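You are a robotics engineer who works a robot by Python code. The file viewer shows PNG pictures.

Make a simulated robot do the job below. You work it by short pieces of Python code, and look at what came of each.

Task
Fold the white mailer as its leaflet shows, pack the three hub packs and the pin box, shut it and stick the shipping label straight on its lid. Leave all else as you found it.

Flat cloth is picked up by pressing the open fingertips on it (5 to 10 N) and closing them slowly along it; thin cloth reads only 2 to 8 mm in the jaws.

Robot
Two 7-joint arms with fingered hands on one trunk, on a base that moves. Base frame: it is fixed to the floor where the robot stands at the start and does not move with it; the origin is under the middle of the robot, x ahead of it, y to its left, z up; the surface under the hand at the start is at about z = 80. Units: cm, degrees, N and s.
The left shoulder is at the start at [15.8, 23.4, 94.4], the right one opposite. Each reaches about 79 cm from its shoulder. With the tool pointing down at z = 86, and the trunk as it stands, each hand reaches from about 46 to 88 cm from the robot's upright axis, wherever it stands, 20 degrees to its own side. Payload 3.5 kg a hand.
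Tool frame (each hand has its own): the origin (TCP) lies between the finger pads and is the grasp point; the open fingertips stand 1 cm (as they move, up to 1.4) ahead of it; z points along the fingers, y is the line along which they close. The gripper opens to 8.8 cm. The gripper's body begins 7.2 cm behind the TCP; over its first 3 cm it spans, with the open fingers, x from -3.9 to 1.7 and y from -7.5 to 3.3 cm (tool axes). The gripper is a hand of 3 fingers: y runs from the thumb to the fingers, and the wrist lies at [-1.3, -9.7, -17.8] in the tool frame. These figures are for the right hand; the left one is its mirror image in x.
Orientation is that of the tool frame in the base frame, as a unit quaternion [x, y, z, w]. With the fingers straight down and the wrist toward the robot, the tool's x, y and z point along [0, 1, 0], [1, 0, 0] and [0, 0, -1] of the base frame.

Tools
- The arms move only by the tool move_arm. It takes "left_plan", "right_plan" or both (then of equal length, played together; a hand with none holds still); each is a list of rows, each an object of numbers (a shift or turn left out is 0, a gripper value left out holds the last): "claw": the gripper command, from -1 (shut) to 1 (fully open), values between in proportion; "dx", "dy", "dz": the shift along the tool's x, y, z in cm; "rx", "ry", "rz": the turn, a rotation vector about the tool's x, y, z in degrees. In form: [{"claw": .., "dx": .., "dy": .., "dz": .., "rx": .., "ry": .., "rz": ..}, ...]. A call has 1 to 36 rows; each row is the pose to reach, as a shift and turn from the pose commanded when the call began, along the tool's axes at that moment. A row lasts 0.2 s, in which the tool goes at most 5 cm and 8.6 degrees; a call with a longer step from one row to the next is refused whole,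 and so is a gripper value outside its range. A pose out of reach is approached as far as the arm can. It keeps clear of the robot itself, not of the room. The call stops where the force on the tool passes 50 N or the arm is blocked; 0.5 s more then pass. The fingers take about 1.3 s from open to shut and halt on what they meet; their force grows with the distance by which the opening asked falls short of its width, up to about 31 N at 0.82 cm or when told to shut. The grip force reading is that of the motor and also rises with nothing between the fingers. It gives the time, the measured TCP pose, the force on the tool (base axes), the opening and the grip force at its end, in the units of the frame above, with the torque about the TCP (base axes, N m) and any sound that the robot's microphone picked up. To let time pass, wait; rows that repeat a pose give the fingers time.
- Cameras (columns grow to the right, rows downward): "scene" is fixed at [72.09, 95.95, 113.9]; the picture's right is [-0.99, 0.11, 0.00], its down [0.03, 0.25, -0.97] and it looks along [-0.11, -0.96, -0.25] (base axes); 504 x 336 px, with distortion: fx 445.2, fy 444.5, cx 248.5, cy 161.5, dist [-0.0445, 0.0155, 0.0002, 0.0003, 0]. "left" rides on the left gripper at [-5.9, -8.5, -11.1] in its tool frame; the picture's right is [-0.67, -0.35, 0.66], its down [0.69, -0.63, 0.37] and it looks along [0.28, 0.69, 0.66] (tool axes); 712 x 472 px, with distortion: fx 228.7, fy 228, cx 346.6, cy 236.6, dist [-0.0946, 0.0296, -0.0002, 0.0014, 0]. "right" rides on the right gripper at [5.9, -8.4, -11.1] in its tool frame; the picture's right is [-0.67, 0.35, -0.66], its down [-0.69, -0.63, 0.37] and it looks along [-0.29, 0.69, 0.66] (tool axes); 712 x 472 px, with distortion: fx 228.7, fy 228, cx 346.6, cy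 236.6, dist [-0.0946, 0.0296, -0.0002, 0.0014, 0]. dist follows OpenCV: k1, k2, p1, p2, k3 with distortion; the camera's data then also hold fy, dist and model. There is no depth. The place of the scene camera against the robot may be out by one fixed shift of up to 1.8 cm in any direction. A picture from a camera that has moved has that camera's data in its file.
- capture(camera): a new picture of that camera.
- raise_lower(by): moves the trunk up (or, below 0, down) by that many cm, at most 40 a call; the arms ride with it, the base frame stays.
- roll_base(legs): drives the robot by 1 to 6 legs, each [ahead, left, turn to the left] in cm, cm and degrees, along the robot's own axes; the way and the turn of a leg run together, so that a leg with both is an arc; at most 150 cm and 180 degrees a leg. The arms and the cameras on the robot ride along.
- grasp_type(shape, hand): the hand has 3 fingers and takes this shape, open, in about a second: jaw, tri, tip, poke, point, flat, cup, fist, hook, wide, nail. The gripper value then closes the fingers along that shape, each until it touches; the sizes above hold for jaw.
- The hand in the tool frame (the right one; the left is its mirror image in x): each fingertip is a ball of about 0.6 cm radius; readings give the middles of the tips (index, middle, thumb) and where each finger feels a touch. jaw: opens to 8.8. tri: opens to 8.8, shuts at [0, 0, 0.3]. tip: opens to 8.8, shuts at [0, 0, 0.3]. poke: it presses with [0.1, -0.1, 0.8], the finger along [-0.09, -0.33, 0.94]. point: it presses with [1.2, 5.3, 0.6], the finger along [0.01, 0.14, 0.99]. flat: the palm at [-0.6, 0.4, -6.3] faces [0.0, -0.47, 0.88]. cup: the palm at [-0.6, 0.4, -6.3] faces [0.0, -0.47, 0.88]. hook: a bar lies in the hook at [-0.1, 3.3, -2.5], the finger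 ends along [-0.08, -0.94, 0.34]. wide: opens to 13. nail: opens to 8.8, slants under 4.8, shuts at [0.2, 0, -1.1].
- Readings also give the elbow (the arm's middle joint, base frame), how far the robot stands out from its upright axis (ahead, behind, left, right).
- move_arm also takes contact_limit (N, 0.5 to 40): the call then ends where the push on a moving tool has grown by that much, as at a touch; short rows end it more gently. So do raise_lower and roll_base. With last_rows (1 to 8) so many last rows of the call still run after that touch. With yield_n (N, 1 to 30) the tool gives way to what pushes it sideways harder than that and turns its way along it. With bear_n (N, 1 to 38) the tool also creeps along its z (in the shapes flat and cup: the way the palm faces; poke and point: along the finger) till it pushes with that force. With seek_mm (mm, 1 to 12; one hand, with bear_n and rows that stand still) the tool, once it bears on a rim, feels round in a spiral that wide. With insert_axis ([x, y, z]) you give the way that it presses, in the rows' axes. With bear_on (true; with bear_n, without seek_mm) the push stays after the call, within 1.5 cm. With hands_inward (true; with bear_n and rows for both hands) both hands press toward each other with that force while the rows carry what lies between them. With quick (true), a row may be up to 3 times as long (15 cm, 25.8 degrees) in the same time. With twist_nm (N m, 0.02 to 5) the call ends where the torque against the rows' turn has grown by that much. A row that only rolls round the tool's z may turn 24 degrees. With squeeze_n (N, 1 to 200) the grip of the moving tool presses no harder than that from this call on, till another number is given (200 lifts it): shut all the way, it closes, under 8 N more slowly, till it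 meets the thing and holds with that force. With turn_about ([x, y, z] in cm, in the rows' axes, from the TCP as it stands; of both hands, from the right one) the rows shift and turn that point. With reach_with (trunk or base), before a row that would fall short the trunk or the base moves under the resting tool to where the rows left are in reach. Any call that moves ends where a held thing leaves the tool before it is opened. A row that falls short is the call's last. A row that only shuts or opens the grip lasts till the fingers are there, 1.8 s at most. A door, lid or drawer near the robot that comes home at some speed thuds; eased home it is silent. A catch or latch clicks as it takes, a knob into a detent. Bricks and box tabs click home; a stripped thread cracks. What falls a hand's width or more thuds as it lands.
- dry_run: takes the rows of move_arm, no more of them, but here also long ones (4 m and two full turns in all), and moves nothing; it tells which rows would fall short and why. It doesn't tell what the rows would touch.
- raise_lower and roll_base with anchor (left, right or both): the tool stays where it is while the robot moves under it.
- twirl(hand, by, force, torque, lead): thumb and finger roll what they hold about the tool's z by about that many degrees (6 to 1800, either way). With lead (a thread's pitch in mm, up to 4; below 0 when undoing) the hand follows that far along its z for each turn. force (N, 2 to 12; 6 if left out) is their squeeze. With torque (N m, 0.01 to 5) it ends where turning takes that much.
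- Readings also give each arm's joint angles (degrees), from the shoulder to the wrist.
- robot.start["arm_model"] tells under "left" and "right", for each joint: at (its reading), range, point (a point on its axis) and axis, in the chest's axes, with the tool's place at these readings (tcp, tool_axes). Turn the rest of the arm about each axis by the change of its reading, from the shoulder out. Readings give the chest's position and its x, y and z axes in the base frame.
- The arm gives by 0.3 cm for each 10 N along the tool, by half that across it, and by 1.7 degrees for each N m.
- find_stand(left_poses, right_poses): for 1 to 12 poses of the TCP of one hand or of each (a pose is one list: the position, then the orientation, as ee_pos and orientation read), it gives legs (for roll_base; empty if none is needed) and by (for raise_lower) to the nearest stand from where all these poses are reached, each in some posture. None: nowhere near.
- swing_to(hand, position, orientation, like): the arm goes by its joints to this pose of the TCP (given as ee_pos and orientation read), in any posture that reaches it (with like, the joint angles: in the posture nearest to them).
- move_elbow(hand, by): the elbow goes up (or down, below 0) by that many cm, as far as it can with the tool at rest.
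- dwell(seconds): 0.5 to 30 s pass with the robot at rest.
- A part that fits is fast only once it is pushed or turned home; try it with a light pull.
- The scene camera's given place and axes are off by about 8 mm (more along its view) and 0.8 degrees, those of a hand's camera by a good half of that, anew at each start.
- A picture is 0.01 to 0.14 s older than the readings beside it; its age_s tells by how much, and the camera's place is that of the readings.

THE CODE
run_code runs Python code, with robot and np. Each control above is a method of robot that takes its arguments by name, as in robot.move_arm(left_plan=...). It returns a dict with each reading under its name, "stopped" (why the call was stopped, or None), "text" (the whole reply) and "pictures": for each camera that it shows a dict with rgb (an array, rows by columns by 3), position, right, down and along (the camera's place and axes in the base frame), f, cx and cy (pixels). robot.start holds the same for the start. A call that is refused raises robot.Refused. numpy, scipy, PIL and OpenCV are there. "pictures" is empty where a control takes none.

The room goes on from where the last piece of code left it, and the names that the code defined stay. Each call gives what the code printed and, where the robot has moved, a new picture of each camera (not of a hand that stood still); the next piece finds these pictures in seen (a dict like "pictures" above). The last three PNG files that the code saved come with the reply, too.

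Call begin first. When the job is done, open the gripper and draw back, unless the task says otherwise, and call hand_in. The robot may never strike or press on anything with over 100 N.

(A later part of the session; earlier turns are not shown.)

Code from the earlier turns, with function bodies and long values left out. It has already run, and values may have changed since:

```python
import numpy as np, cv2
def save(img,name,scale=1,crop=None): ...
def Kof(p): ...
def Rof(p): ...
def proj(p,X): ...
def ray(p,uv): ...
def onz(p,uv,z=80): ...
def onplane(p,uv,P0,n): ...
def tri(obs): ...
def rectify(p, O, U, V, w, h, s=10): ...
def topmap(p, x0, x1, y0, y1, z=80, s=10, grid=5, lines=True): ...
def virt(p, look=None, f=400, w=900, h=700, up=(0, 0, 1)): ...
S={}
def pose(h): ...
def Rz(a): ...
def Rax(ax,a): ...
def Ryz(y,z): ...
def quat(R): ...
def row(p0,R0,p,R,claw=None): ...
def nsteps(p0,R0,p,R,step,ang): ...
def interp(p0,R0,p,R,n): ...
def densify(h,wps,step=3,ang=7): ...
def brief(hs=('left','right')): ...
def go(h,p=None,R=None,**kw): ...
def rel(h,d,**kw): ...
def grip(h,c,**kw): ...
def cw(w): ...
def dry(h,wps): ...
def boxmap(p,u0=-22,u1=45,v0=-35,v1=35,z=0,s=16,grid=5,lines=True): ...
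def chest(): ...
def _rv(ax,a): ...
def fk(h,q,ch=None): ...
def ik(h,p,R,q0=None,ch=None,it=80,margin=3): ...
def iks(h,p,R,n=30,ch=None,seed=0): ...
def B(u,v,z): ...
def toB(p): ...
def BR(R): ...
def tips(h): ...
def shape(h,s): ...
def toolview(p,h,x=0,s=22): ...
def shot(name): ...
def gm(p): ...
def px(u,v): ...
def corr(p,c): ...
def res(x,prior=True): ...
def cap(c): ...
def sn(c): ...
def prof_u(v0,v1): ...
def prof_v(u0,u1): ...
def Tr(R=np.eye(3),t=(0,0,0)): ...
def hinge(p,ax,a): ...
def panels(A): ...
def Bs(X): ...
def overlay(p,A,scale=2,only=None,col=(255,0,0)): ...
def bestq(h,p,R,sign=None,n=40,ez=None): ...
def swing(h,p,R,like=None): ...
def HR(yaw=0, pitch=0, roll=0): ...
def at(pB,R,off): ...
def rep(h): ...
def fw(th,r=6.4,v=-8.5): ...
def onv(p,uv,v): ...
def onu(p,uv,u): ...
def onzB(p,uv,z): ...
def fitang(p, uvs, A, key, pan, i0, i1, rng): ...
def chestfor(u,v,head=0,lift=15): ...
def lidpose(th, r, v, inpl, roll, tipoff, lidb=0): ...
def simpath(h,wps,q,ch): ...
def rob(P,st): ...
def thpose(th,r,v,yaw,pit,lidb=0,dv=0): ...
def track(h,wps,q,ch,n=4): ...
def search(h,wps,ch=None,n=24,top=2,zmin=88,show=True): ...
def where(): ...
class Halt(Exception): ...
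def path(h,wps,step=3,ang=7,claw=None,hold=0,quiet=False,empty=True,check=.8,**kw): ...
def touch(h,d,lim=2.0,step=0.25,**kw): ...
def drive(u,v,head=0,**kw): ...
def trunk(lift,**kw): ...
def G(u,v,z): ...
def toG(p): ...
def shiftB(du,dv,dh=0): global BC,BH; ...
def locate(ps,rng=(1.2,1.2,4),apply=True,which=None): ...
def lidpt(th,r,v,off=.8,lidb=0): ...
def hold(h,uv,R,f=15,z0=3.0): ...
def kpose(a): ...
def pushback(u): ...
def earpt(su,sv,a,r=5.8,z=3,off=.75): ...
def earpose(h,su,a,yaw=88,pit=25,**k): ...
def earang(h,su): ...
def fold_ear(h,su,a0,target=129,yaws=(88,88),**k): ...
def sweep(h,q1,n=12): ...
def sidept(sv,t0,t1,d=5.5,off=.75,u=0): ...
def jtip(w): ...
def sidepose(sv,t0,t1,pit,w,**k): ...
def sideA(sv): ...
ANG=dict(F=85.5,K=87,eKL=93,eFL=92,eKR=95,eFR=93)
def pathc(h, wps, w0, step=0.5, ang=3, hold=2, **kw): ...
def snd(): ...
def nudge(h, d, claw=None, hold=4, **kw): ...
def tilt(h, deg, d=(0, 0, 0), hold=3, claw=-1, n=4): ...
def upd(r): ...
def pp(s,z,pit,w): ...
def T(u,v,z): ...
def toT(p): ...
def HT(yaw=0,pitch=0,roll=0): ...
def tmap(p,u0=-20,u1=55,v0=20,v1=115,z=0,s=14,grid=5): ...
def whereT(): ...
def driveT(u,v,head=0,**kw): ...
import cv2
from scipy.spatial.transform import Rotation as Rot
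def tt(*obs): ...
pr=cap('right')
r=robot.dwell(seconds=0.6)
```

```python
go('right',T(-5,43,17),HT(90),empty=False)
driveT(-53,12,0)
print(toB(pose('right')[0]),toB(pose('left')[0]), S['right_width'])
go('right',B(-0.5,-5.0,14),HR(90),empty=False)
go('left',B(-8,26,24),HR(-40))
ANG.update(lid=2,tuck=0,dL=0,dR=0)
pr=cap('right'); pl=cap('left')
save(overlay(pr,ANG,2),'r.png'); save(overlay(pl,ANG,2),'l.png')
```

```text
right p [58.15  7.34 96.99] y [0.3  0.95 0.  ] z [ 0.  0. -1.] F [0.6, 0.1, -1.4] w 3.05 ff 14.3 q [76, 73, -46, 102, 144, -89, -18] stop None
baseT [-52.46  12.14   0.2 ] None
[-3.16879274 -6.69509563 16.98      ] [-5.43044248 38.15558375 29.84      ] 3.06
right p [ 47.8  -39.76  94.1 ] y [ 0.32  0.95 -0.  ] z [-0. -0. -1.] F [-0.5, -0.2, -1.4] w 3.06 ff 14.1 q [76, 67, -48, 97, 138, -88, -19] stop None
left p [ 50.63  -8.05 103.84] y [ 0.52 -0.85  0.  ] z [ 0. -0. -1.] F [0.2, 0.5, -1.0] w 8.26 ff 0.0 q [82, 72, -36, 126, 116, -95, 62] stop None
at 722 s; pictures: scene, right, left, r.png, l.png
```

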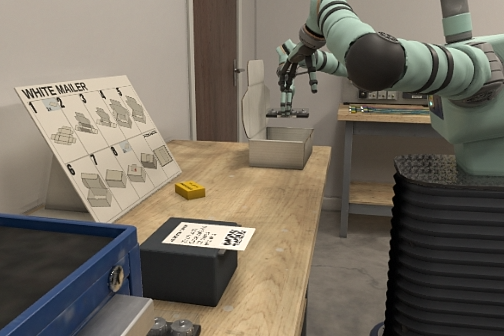

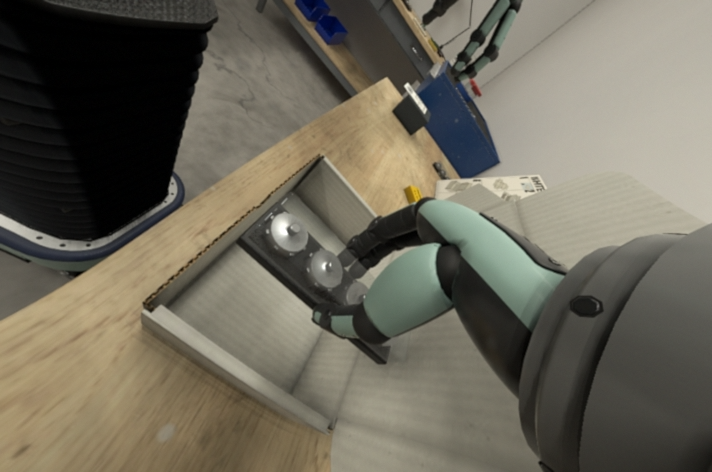

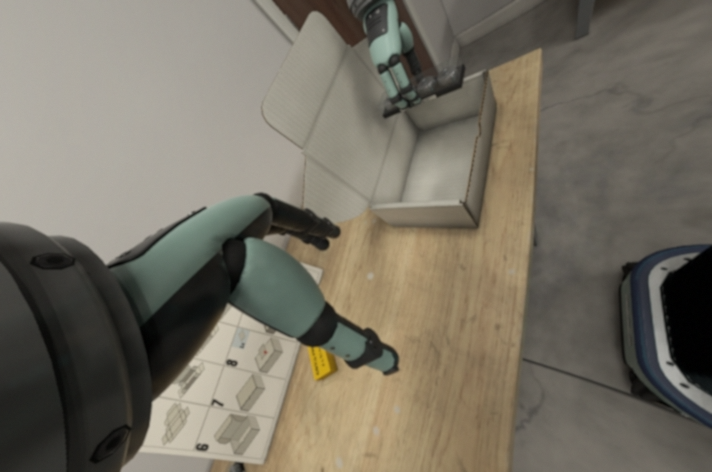

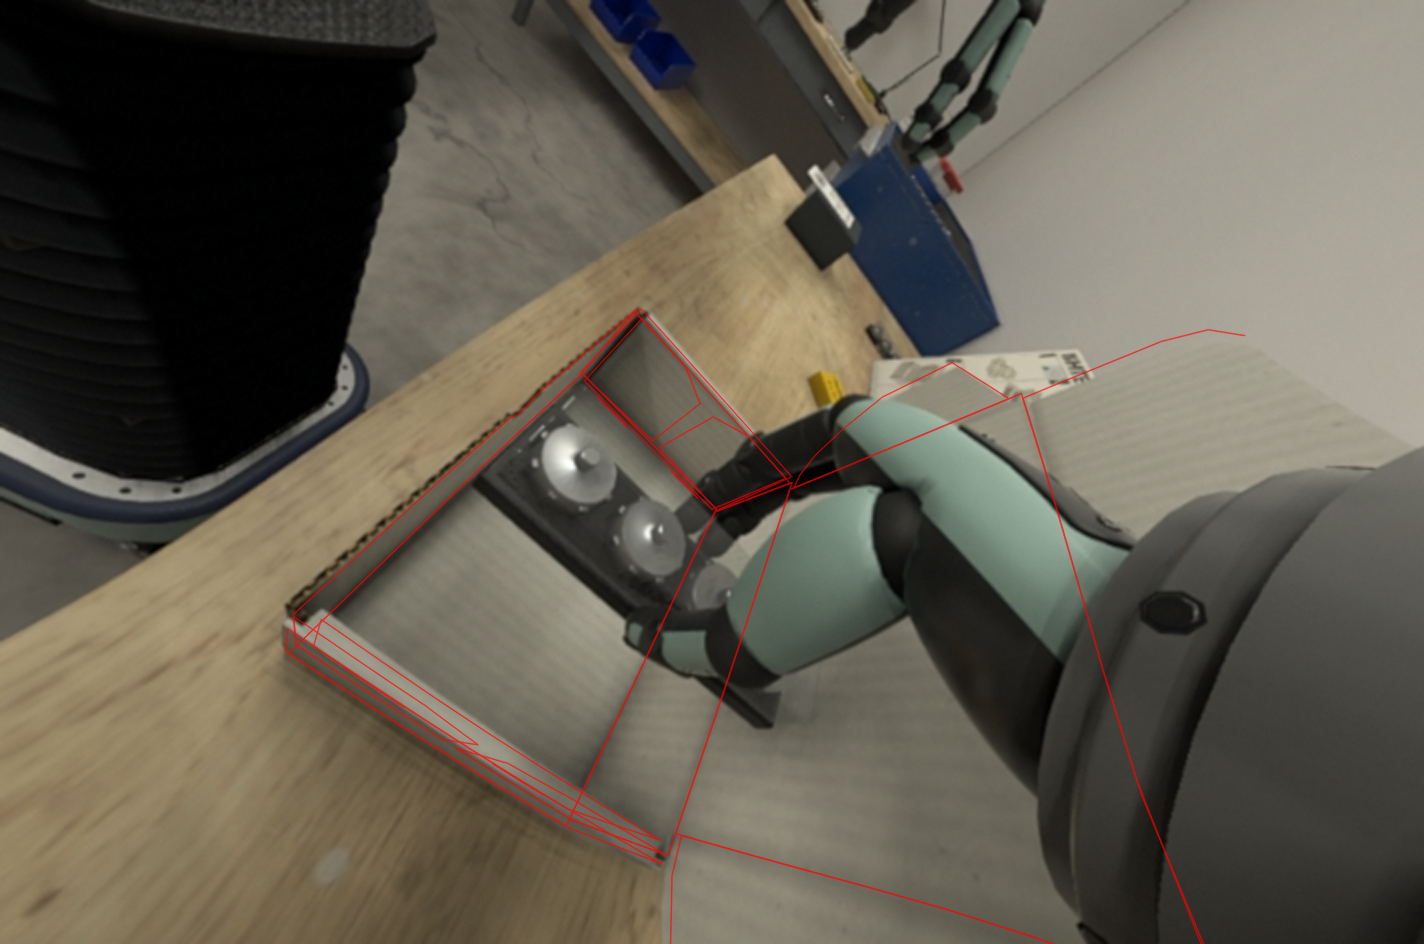

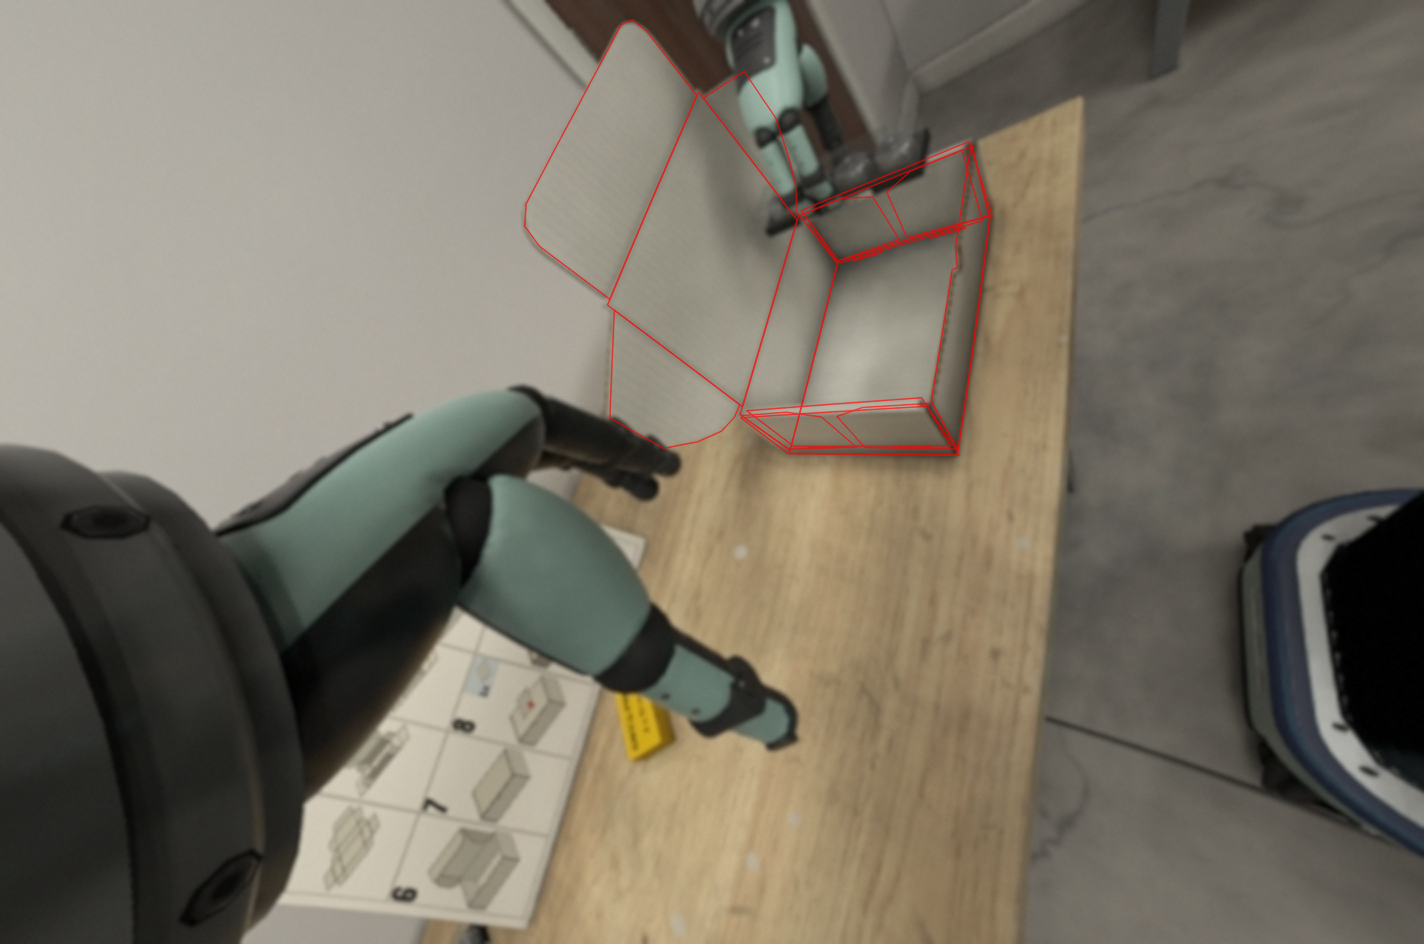

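```python
p,R=pose('right')
for uv in [(236.5,241),(386,362)]:
    q=onz(pr,np.array(uv),p[2]-1.3); print((R.T@(q-p)).round(2))
go('right',B(0.2,-5.3,10.5),HR(90),empty=False)
try:
    go('right',B(0.2,-5.3,1.2),HR(90),empty=False,step=0.5,contact_limit=3)
except Halt as e: print('halt',e)
print(toB(pose('right')[0]))
save(cap('right')['rgb'],'r.png',1.5)
```

```text
[ 6.39 -1.85  1.31]
[-7.04 -1.63  1.29]
right p [ 48.43 -40.1   90.33] y [0.32 0.95 0.  ] z [ 0. -0. -1.] F [0.1, -0.2, -1.3] w 3.06 ff 14.3 q [72, 64, -48, 95, 134, -85, -24] stop None
right p [ 48.47 -40.25  81.76] y [0.32 0.95 0.  ] z [ 0. -0. -1.] F [-0.3, -0.5, -0.2] w 3.07 ff 14.2 q [63, 59, -49, 92, 126, -78, -32] stop stopped in row 19 (right hand): the force on the tool changed by as much as was asked; the commanded pose now lies on the row's line, as far along as the tool got
halt stopped in row 19 (right hand): the force on the tool changed by as much as was asked; the commanded pose now lies on the row's line, as far along as the tool got
[ 0.23631123 -5.3383101   1.76      ]
at 727 s; pictures: scene, right, r.png
```

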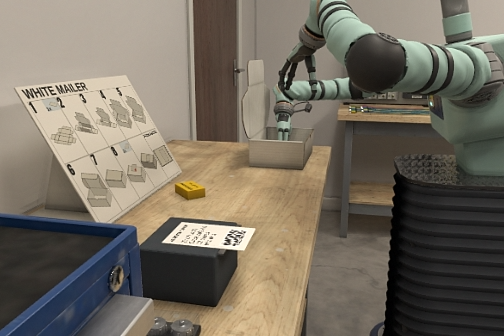

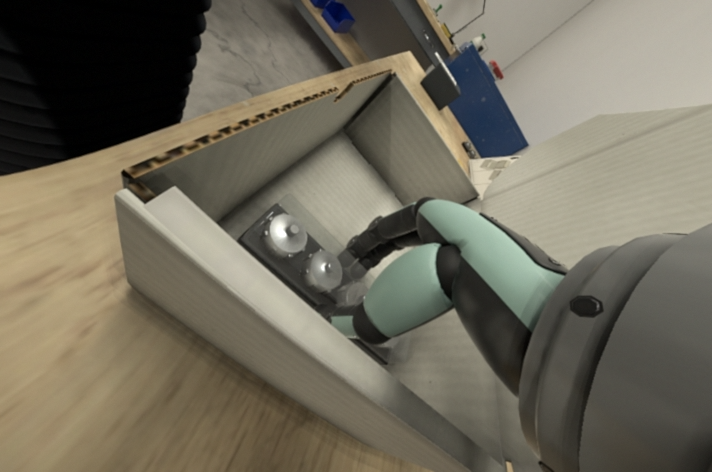

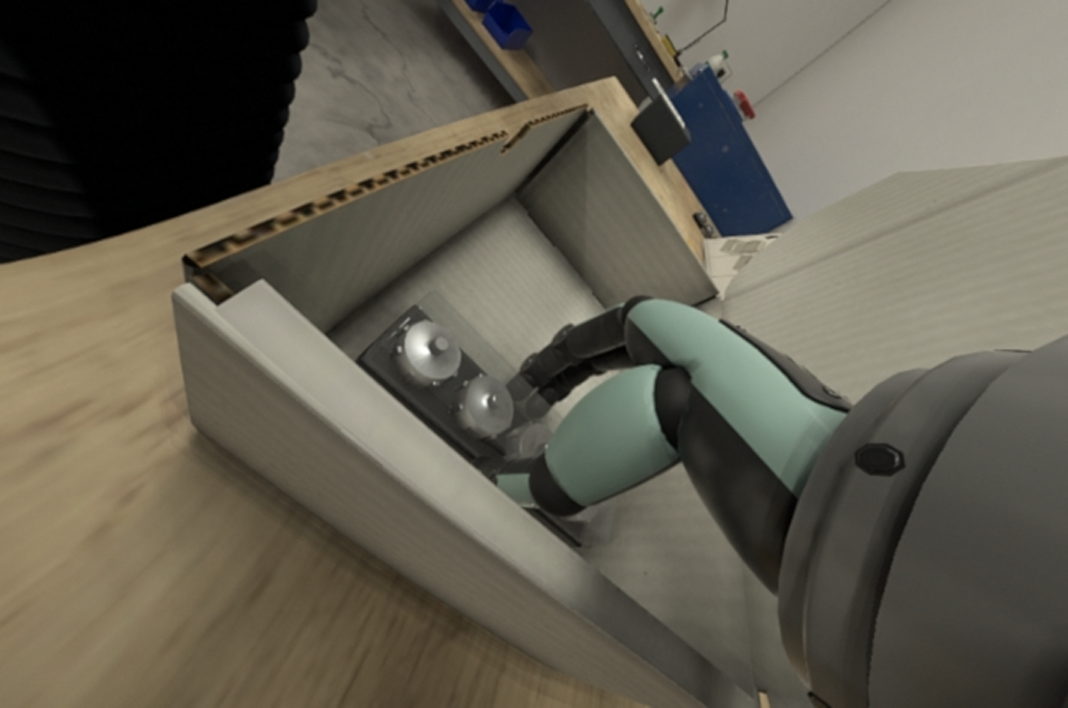

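```python
grip('right',cw(4.9))
go('right',B(0.2,-5.3,6),HR(90),step=0.8,check=1.5)
go('right',B(-1,-5.3,20),HR(90),check=1.5)
save(overlay(cap('right'),ANG,1.5),'r.png')
def RT(yaw,lean):
    # tool down with given yaw, then fingers leaned forward (toward +u turned by az) about the closing axis
    R=HT(yaw); y=R[:,1]
    for s in (1,-1):
        R2=Rot.from_rotvec(y*np.radians(lean)*s).as_matrix()@R
        if R2[:,2]@(T(1,0,0)-T(0,0,0))>=0: return R2
for lift,su,sv in [(3,-46,58),(0,-46,58),(0,-45,55)]:
    for lean in (0,12,25):
        print(lift,su,sv,lean)
        c=toB(T(su,sv,0))
        search('left',[(T(27.8,72.6,10),RT(-101,lean)),(T(27.8,72.6,1.4),RT(-101,lean))],ch=chestfor(c[0],c[1],0.9,lift),n=8,top=1)
```

```text
right p [ 48.46 -40.25  81.76] y [0.32 0.95 0.  ] z [ 0. -0. -1.] F [0.2, -0.5, 0.6] w 4.73 ff 0.0 q [63, 59, -49, 92, 126, -78, -31] stop None
right p [ 48.58 -40.22  86.01] y [0.32 0.95 0.  ] z [ 0. -0. -1.] F [0.4, 0.6, 0.3] w 4.96 ff 0.2 q [67, 62, -48, 94, 130, -82, -27] stop None
right p [ 47.24 -39.79 100.08] y [ 0.32  0.95 -0.  ] z [-0.  0. -1.] F [0.1, -0.4, 0.3] w 4.97 ff 0.0 q [82, 69, -47, 96, 145, -94, -14] stop None
3 -46 58 0
3 -46 58 12
3 -46 58 25
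  cost 0.34 [115, 53, -82, 52, -66, 77, 66] [106, 52, -81, 55, -65, 68, 66] [106, 52, -81, 55, -65, 68, 66] elbow [-5. 92. 24.] [-5. 93. 20.]
  cost 0.41 [101, 47, -46, 51, 132, -93, -57] [92, 45, -46, 54, 127, -84, -64] [92, 45, -46, 54, 127, -84, -64] elbow [-4. 92. 19.] [-5. 92. 14.]
0 -46 58 0
0 -46 58 12
  cost 0.48 [123, 42, -81, 27, -79, 107, 57] [113, 45, -77, 39, -77, 93, 63] [113, 45, -77, 39, -77, 93, 63] elbow [-2. 86. 22.] [-2. 89. 18.]
  cost 0.75 [117, 39, -50, 27, 145, -116, -48] [105, 42, -50, 39, 139, -104, -53] [105, 42, -50, 39, 139, -104, -53] elbow [-2. 85. 20.] [-2. 88. 14.]
0 -46 58 25
  cost 0.30 [119, 56, -77, 56, -73, 81, 71] [109, 57, -76, 62, -71, 71, 72] [109, 57, -76, 62, -71, 71, 72] elbow [-4. 93. 22.] [-4. 95. 17.]
  cost 0.45 [106, 50, -46, 56, 134, -96, -51] [96, 50, -45, 61, 128, -86, -57] [96, 50, -45, 61, 128, -86, -57] elbow [-3. 93. 17.] [-4. 94. 12.]
0 -45 55 0
0 -45 55 12
  cost 0.39 [121, 49, -78, 36, -80, 106, 59] [111, 51, -75, 45, -78, 93, 63] [111, 51, -75, 45, -78, 93, 63] elbow [-2. 87. 22.] [-2. 89. 17.]
  cost 0.75 [113, 45, -49, 36, 147, -116, -45] [102, 47, -49, 45, 141, -105, -52] [102, 47, -49, 45, 141, -105, -52] elbow [-1. 86. 19.] [-2. 88. 14.]
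0 -45 55 25
  cost 0.27 [117, 61, -75, 60, -74, 82, 69] [107, 61, -74, 65, -72, 72, 70] [107, 61, -74, 65, -72, 72, 70] elbow [-5. 93. 21.] [-5. 94. 17.]
  cost 0.50 [104, 55, -45, 59, 137, -97, -51] [93, 55, -44, 65, 131, -87, -58] [93, 55, -44, 65, 131, -87, -58] elbow [-3. 92. 16.] [-4. 93. 11.]
at 731 s; pictures: scene, right, r.png
```

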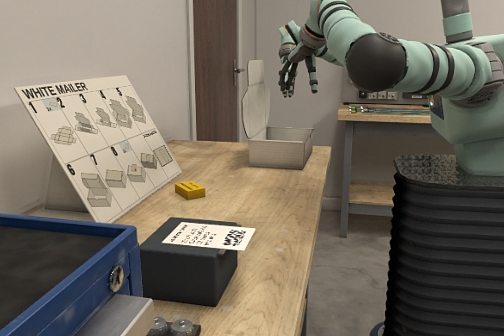

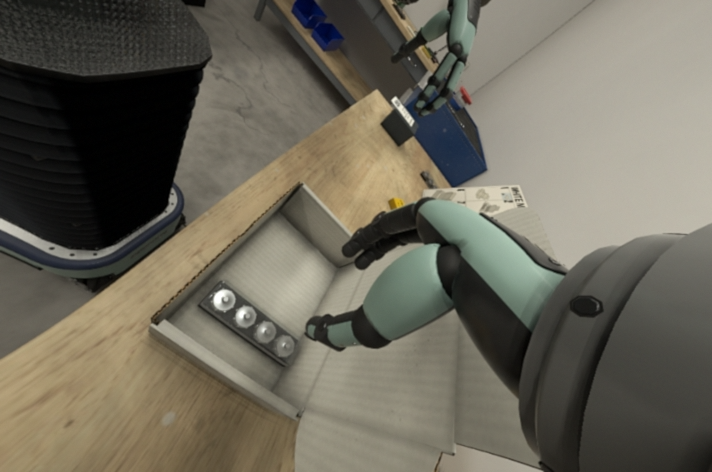

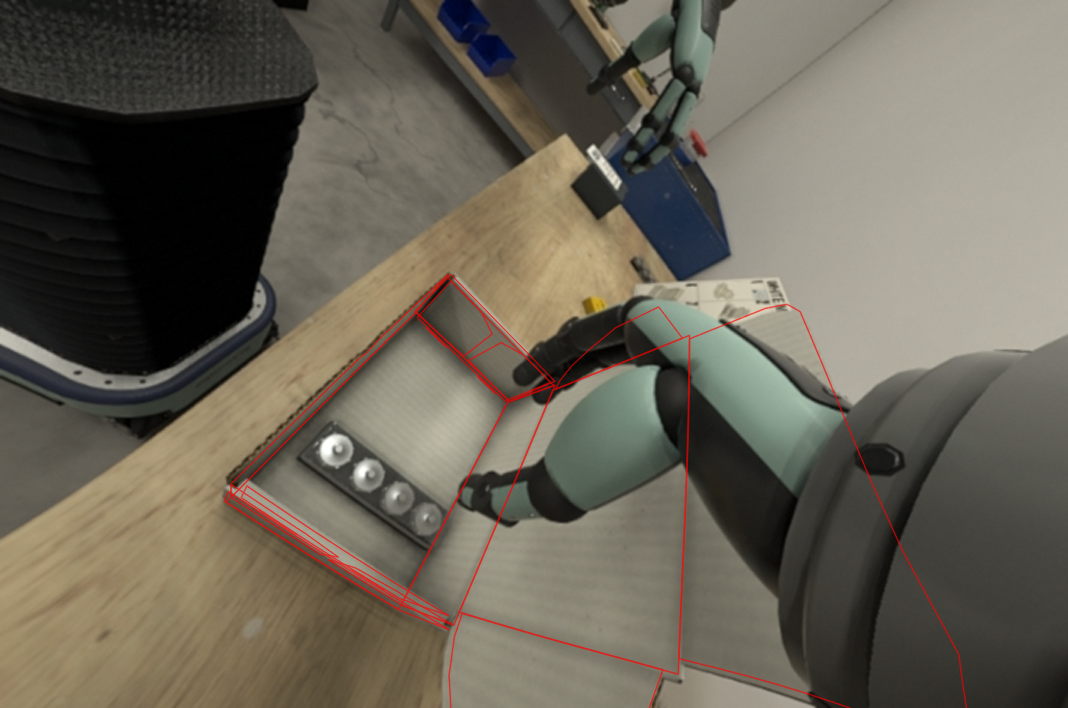

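```python
pr=cap('right')
uv=proj(pr,np.array([72.09,95.95,113.9])); print(uv)
im=pr['rgb'].copy(); 
u_=np.array(uv).ravel()
cv2.circle(im,(int(u_[0]),int(u_[1])),8,(255,0,0),1)
save(im[0:160,220:560],'r.png',4)
print(toT(np.array(S['left_elbow'])),toT(np.array(S['right_elbow'])),whereT(),S['stands out'])
for lift,su,sv,hd in [(5,-47,78,0),(3,-47,78,0),(3,-47,72,10),(5,-48,70,15)]:
    c=toB(T(su,sv,0)); ch=chestfor(c[0],c[1],0.9+hd,lift)
    for lean in (25,35):
        print(lift,su,sv,hd,lean)
        search('right',[(T(27.8,72.6,10),RT(79,lean)),(T(27.8,72.6,1.4),RT(79,lean))],ch=ch,n=8,top=2)
    print(' p3')
    search('right',[(T(3.2,90.8,14),HT(92)),(T(3.2,90.8,1.4),HT(92))],ch=ch,n=8,top=2)
```

```text
[444.90691323   9.12631831]
[-23.46640923  58.44754604  31.11      ] [-21.53927244 -32.59515902  29.99      ] [-52.46  12.16   0.2 ] [58.0, 26.3, 53.2, 52.2]
5 -47 78 0 25
  cost 0.58 [119, 43, -94, 58, -71, 50, 112] [111, 41, -95, 59, -71, 40, 113] [111, 41, -95, 59, -71, 40, 113] elbow [-5. 49. 28.] [-5. 49. 24.]
  cost 0.19 [97, 34, -42, 57, 99, -79, -28] [89, 32, -43, 58, 93, -70, -33] [89, 32, -43, 58, 93, -70, -33] elbow [-4. 50. 18.] [-5. 49. 14.]
5 -47 78 0 35
  cost 1.90 [124, 46, -104, 70, -74, 32, 125] [117, 43, -108, 69, -77, 22, 131] [117, 43, -108, 69, -77, 22, 131] elbow [-6. 48. 30.] [-5. 48. 26.]
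  cost 0.11 [100, 43, -60, 69, 95, -60, -26] [92, 41, -61, 69, 87, -51, -29] [92, 41, -61, 69, 87, -51, -29] elbow [-5. 46. 20.] [-5. 46. 16.]
 p3
  cost 0.81 [127, 35, -83, 84, -74, 62, 143] [116, 31, -89, 87, -81, 48, 148] [116, 31, -89, 87, -81, 48, 148] elbow [-6. 54. 32.] [-4. 54. 25.]
  cost 0.21 [107, 26, -52, 83, 121, -89, 14] [92, 24, -56, 87, 106, -80, 7] [92, 24, -56, 87, 106, -80, 7] elbow [-4. 55. 22.] [-5. 54. 13.]
3 -47 78 0 25
  cost 0.53 [121, 46, -88, 61, -79, 54, 115] [113, 44, -89, 64, -81, 44, 119] [113, 44, -89, 64, -81, 44, 119] elbow [-5. 48. 26.] [-4. 47. 22.]
  cost 0.20 [101, 36, -42, 60, 101, -81, -24] [92, 35, -43, 63, 94, -72, -28] [92, 35, -43, 63, 94, -72, -28] elbow [-3. 49. 17.] [-4. 48. 12.]
3 -47 78 0 35
  cost 0.84 [125, 49, -97, 73, -84, 39, 128] [118, 47, -100, 74, -89, 28, 137] [118, 47, -100, 74, -89, 28, 137] elbow [-6. 46. 28.] [-5. 46. 24.]
  cost 0.17 [96, 39, -42, 72, 89, -75, -23] [87, 37, -43, 73, 81, -66, -26] [87, 37, -43, 73, 81, -66, -26] elbow [-4. 47. 15.] [-5. 47. 10.]
 p3
  cost 0.81 [129, 36, -78, 85, -78, 67, 144] [118, 33, -85, 90, -85, 53, 151] [118, 33, -85, 90, -85, 53, 151] elbow [-5. 54. 30.] [-3. 54. 23.]
  cost 0.25 [112, 27, -51, 84, 123, -91, 17] [97, 25, -56, 90, 108, -82, 11] [97, 25, -56, 90, 108, -82, 11] elbow [-3. 56. 21.] [-4. 54. 12.]
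3 -47 72 10 25
  cost 0.59 [115, 57, -80, 74, -96, 57, 130] [107, 55, -82, 76, -99, 47, 136] [107, 55, -82, 76, -99, 47, 136] elbow [-1. 43. 25.] [-0. 43. 21.]
  cost 0.22 [94, 46, -38, 73, 96, -84, -12] [85, 44, -39, 75, 88, -75, -16] [85, 44, -39, 75, 88, -75, -16] elbow [ 0. 46. 15.] [-1. 45. 11.]
3 -47 72 10 35
  cost 0.94 [115, 60, -83, 83, -108, 49, 142] [107, 58, -85, 84, -117, 40, 152] [107, 58, -85, 84, -117, 40, 152] elbow [-1. 42. 25.] [-1. 42. 21.]
  cost 0.20 [90, 47, -37, 82, 85, -80, -11] [81, 45, -39, 83, 75, -70, -14] [81, 45, -39, 83, 75, -70, -14] elbow [-0. 44. 14.] [-1. 44.  9.]
 p3
  cost 1.00 [124, 40, -74, 88, -88, 69, 154] [113, 38, -80, 93, -97, 56, 162] [113, 38, -80, 93, -97, 56, 162] elbow [-1. 53. 28.] [ 1. 53. 21.]
  cost 0.23 [109, 32, -49, 87, 119, -92, 25] [94, 29, -53, 93, 103, -83, 19] [94, 29, -53, 93, 103, -83, 19] elbow [ 1. 55. 20.] [ 0. 54. 12.]
5 -48 70 15 25
  cost 0.60 [110, 60, -81, 73, -96, 54, 132] [101, 57, -82, 74, -99, 44, 137] [101, 57, -82, 74, -99, 44, 137] elbow [-1. 43. 26.] [-0. 43. 22.]
  cost 0.24 [88, 47, -35, 72, 93, -83, -13] [79, 45, -36, 73, 85, -73, -18] [79, 45, -36, 73, 85, -73, -18] elbow [-0. 46. 16.] [-1. 45. 12.]
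5 -48 70 15 35
  cost 1.02 [111, 62, -85, 82, -110, 46, 145] [102, 60, -86, 82, -118, 37, 155] [102, 60, -86, 82, -118, 37, 155] elbow [-1. 42. 27.] [-1. 42. 23.]
  cost 0.23 [83, 48, -34, 81, 81, -78, -12] [74, 46, -36, 81, 72, -68, -16] [74, 46, -36, 81, 72, -68, -16] elbow [-1. 44. 15.] [-2. 44. 10.]
 p3
  cost 1.00 [119, 43, -75, 88, -90, 67, 155] [107, 40, -81, 91, -99, 54, 161] [107, 40, -81, 91, -99, 54, 161] elbow [-0. 53. 29.] [ 1. 53. 22.]
  cost 0.21 [102, 34, -48, 87, 115, -92, 24] [87, 31, -51, 91, 99, -82, 17] [87, 31, -51, 91, 99, -82, 17] elbow [ 0. 55. 20.] [-1. 54. 12.]
at 731 s; pictures: r.png
```

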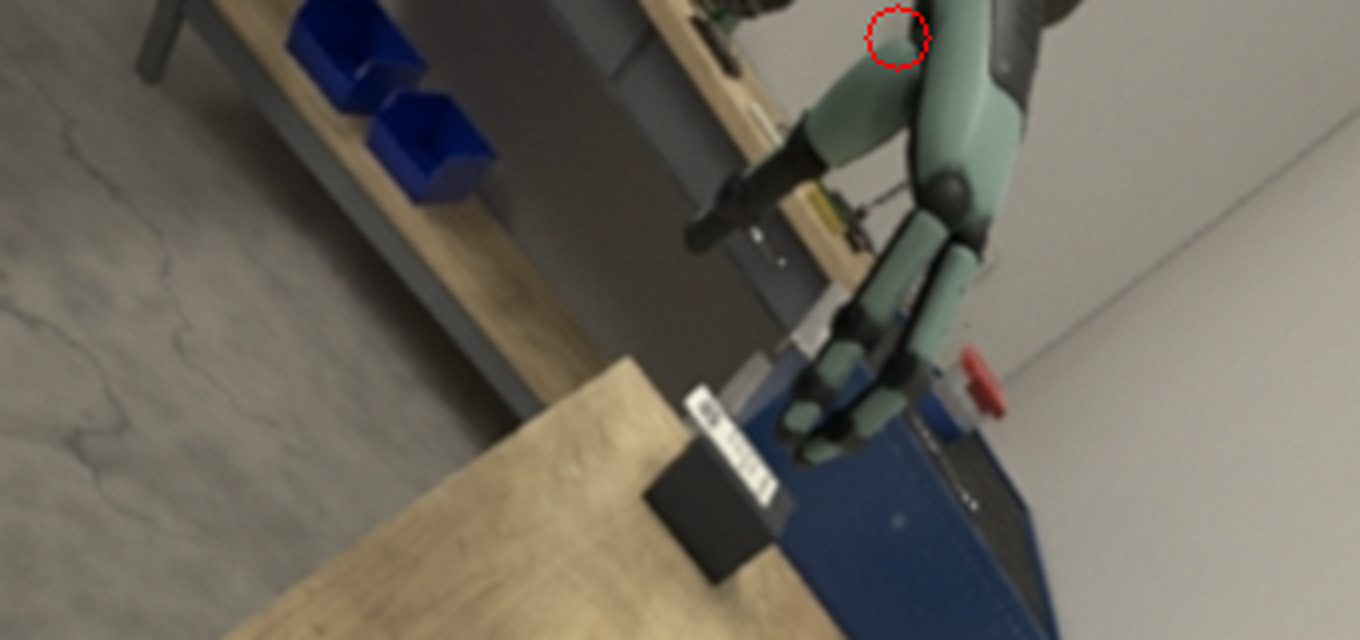

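```python
go('right',T(-8,-8,28),HT(80))
w=whereT()
print(dry('left',[(T(w[0]+36,w[1]+36,34),HT(-30))]))
go('left',T(w[0]+36,w[1]+36,34),HT(-30))
driveT(-50,74,5)
print(toT(pose('left')[0]),toT(pose('right')[0]),toT(np.array(S['left_elbow'])),toT(np.array(S['right_elbow'])))
```

```text
right p [ 39.85 -40.3  107.99] y [0.47 0.88 0.  ] z [-0.  0. -1.] F [0.5, -0.2, 0.4] w 4.97 ff 0.0 q [86, 85, -42, 110, 153, -93, 0] stop None
every row is in reach
left fingertips at the last pose, as now bent (base frame): [[51.8, 11.8, 113.7], [52.9, 12.7, 113.5], [45.5, 19.5, 113.8]]
left p [ 49.06  15.78 113.84] y [ 0.67 -0.74 -0.  ] z [-0.  0. -1.] F [0.2, -0.6, -0.9] w 8.26 ff 0.1 q [78, 133, -40, 118, 159, -79, 11] stop None
baseT [-50.48  74.4    5.3 ] None
[-17.38485154 113.47017735  33.85      ] [-3.99184009 58.17467803 27.97      ] [-52.95256739 123.15639379  43.28      ] [-21.27308656  28.11901433  35.        ]
at 739 s; pictures: scene, right, left
```

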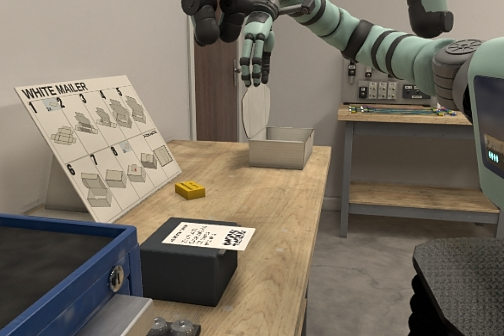

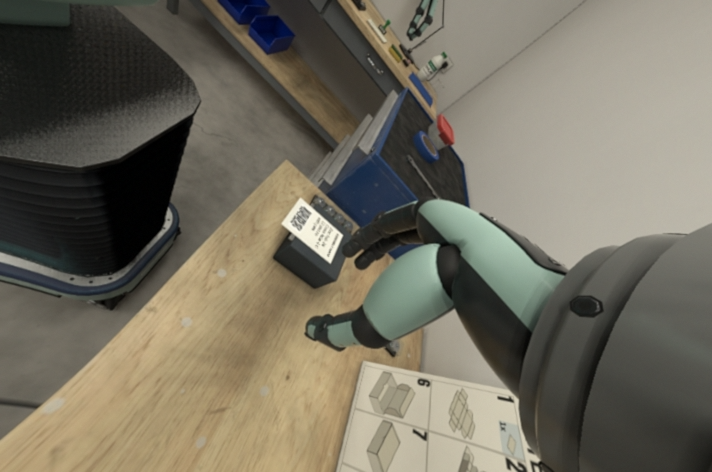

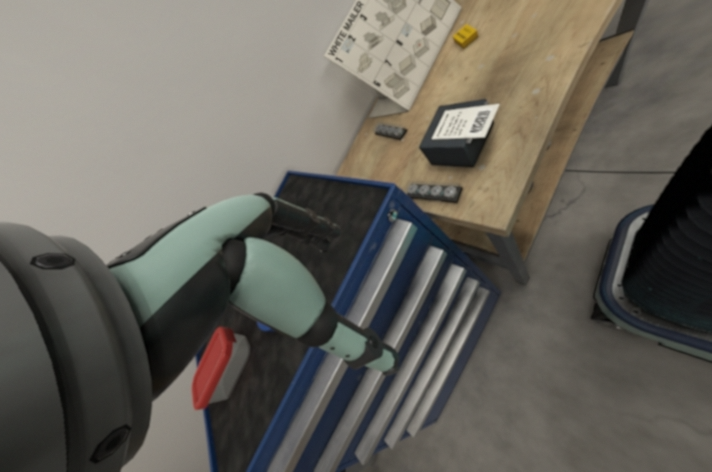

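```python
trunk(5,contact_limit=8)
driveT(-47.3,75,5)
print(toT(pose('left')[0]),toT(pose('right')[0]))
wps=[(T(12,66,20),RT(79,25)),(T(24,73.3,11),RT(79,25))]
print(dry('right',wps+[(T(27.8,72.6,1.4),RT(79,25))]))
path('right',wps,claw=cw(5.8))
print(toT(np.array(S['right_elbow'])))
pr=cap('right'); save(pr['rgb'],'r.png',2); P2a=pr
save(tmap(pr,17,39,63,81,z=0.6,s=40,grid=1),'m.png')
```

```text
trunk [-10.0, 35.5] None
baseT [-47.46  74.68   5.3 ] None
[-14.1263203  114.04808236  27.17      ] [-0.85978948 58.75421145 21.36      ]
every row is in reach
right fingertips at the last pose, as now bent (base frame): [[99.7, 28.5, 81.0], [101.0, 27.9, 81.5], [97.1, 22.9, 81.2]]
right p [95.11 27.62 90.88] y [ 0.48  0.88 -0.  ] z [ 0.37 -0.2  -0.91] F [0.0, -0.1, -0.7] w 5.83 ff 0.2 q [92, 43, -42, 76, 96, -81, -12] stop None
[-2.93609681 45.35912474 17.91      ]
at 748 s; pictures: scene, right, left, r.png, m.png
```

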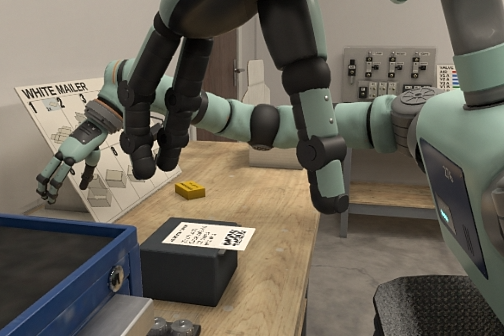

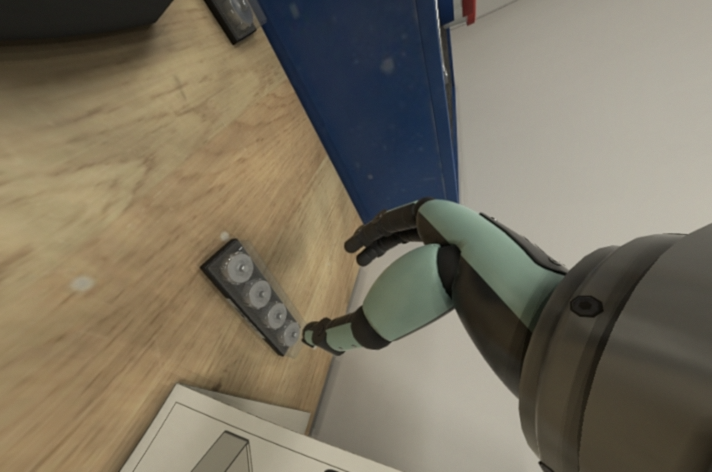

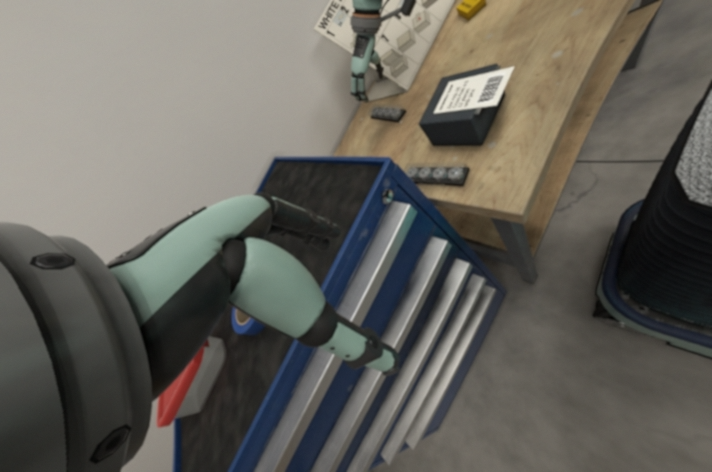

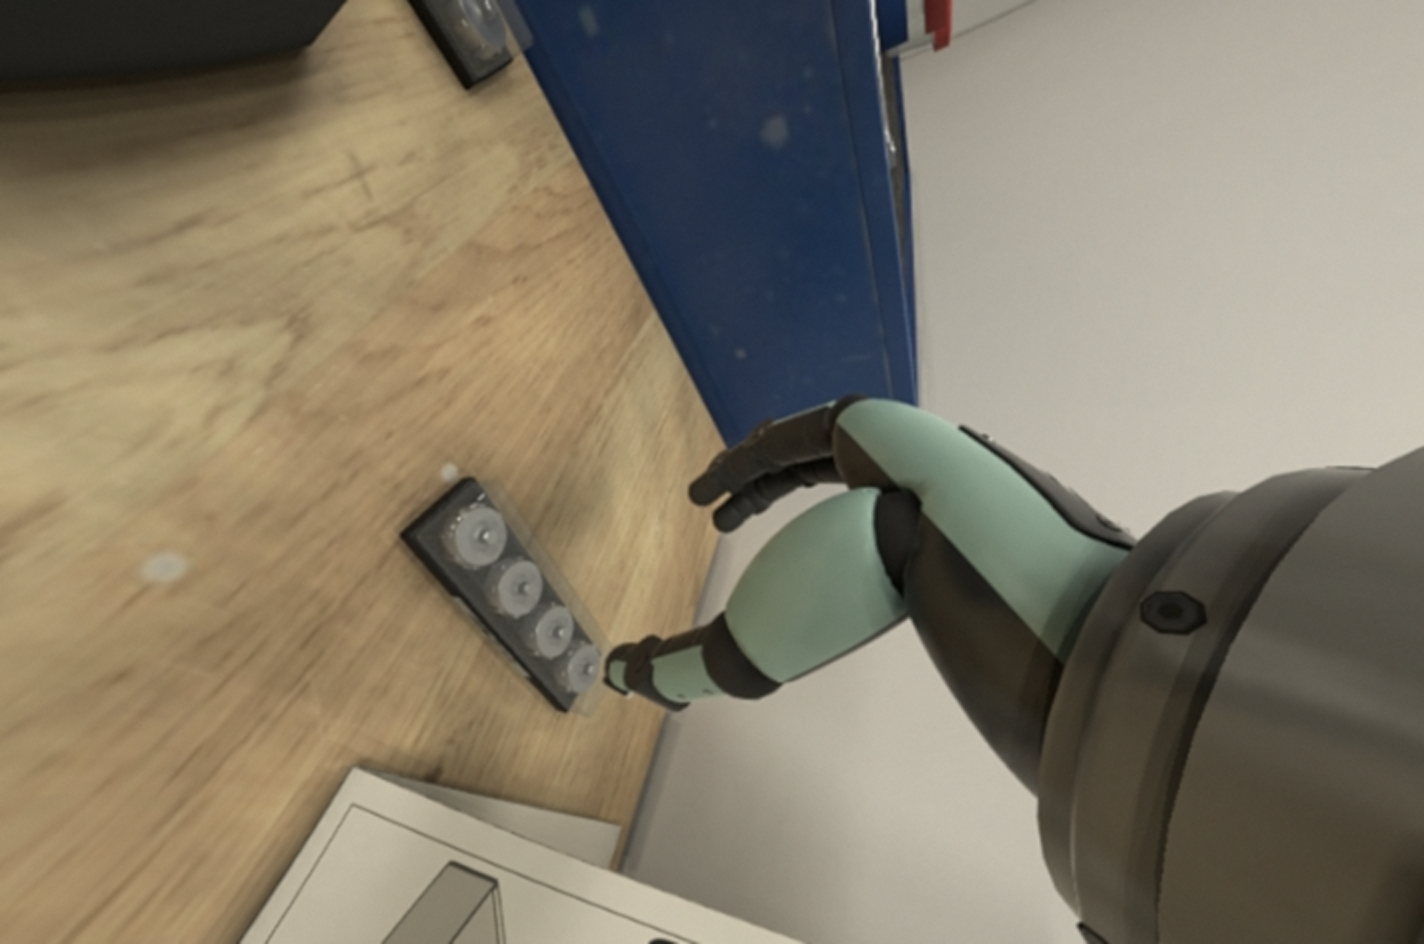

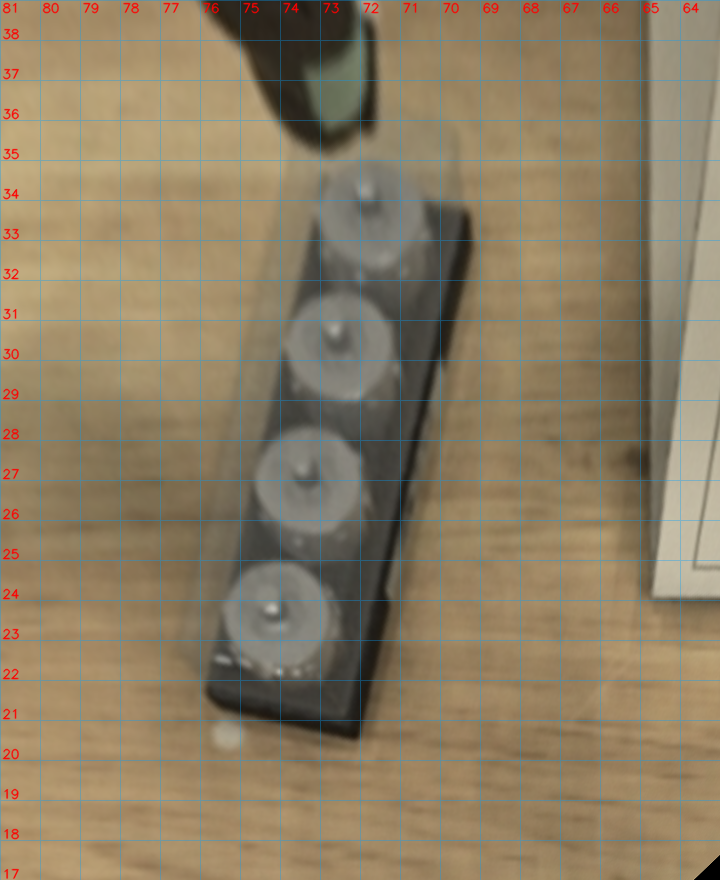

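```python
R2=RT(77.7,25)
go('right',T(27.6,72.7,5),R2,step=1.5,contact_limit=6)
go('right',T(27.6,72.7,1.5),R2,step=0.6,contact_limit=5)
print(toT(np.array(S['right_elbow'])))
grip('right',-1,squeeze_n=14)
print(S.get('right_touch'))
go('right',T(27.4,72.7,3.2),R2,step=0.5,empty=False)
go('right',T(22,73,9),R2,step=1.5,empty=False)
print(S['right_width'])
save(cap('right')['rgb'],'r.png',1.5)
```

```text
right p [98.46 25.73 85.25] y [0.5  0.87 0.  ] z [ 0.37 -0.21 -0.91] F [-0.1, 0.7, 0.1] w 5.83 ff 0.1 q [88, 38, -42, 65, 92, -74, -23] stop None
right p [98.27 25.79 81.37] y [0.5  0.86 0.  ] z [ 0.37 -0.21 -0.9 ] F [0.7, 0.7, 0.1] w 5.83 ff 0.2 q [84, 38, -42, 66, 88, -69, -24] stop None
[-3.34808295 47.01211217 13.47      ]
right p [98.27 25.78 81.4 ] y [0.5  0.86 0.  ] z [ 0.37 -0.21 -0.9 ] F [0.1, -1.2, 0.9] w 3.04 ff 14.2 q [84, 38, -42, 66, 88, -69, -24] stop None
[[0.53, 1.69, 0.3], [-0.95, 1.51, 0.2], [0.02, -2.14, 0.29]]
right p [98.01 25.78 83.24] y [ 0.5   0.87 -0.  ] z [ 0.36 -0.21 -0.91] F [0.7, -0.1, -1.7] w 2.93 ff 13.8 q [86, 38, -42, 66, 90, -72, -23] stop None
right p [93.23 27.65 88.97] y [0.51 0.86 0.  ] z [ 0.37 -0.22 -0.9 ] F [0.0, -0.1, -2.3] w 2.87 ff 13.9 q [88, 46, -42, 85, 92, -80, -6] stop None
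2.87
at 758 s; pictures: scene, right, r.png
```

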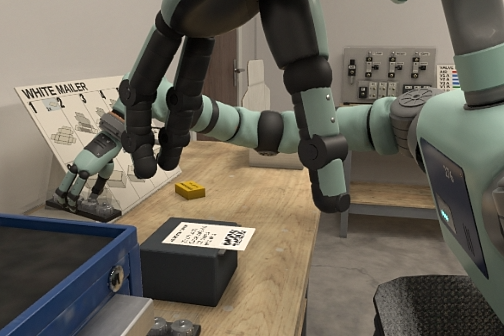

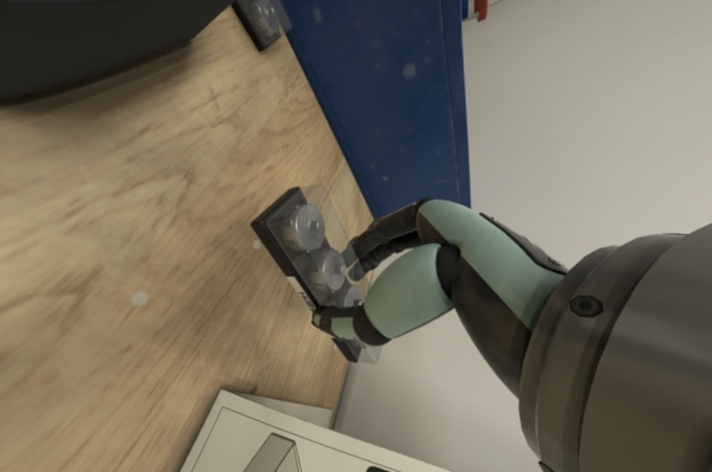

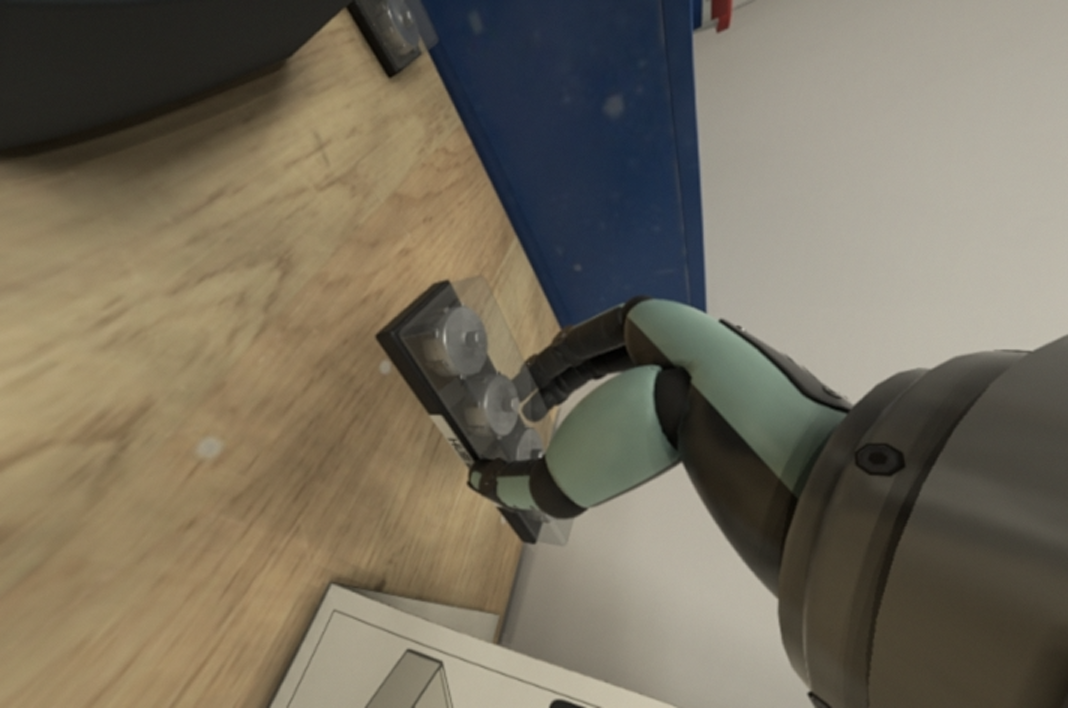

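```python
path('right',[(T(15,72,12),R2),(T(11,62,10),RT(84,25)),(T(5,56,6),RT(90,25))],step=2,empty=False)
print(toT(np.array(S['right_elbow'])))
try: go('right',T(5,56,1.2),RT(90,25),step=0.4,contact_limit=3,empty=False)
except Halt as e: print('halt')
print(toT(pose('right')[0]),toT(np.array(S['right_elbow'])))
save(cap('right')['rgb'],'r.png',1.5)
```

```text
right p [71.59 16.56 86.08] y [0.3  0.95 0.  ] z [ 0.4  -0.12 -0.91] F [0.3, -0.6, -0.5] w 2.86 ff 13.7 q [43, 85, -14, 125, 115, -65, -28] stop None
[-20.65908327  25.20789771  18.34      ]
right p [71.89 16.73 81.59] y [ 0.3   0.95 -0.  ] z [ 0.4  -0.13 -0.91] F [0.2, 0.8, -0.2] w 2.84 ff 14.0 q [39, 81, -17, 125, 107, -62, -30] stop stopped in row 13 (right hand): the force on the tool changed by as much as was asked; the commanded pose now lies on the row's line, as far along as the tool got
halt
[ 5.142831   56.06150884  1.59      ] [-20.9150844   25.22068128  15.68      ]
at 764 s; pictures: scene, right, r.png
```

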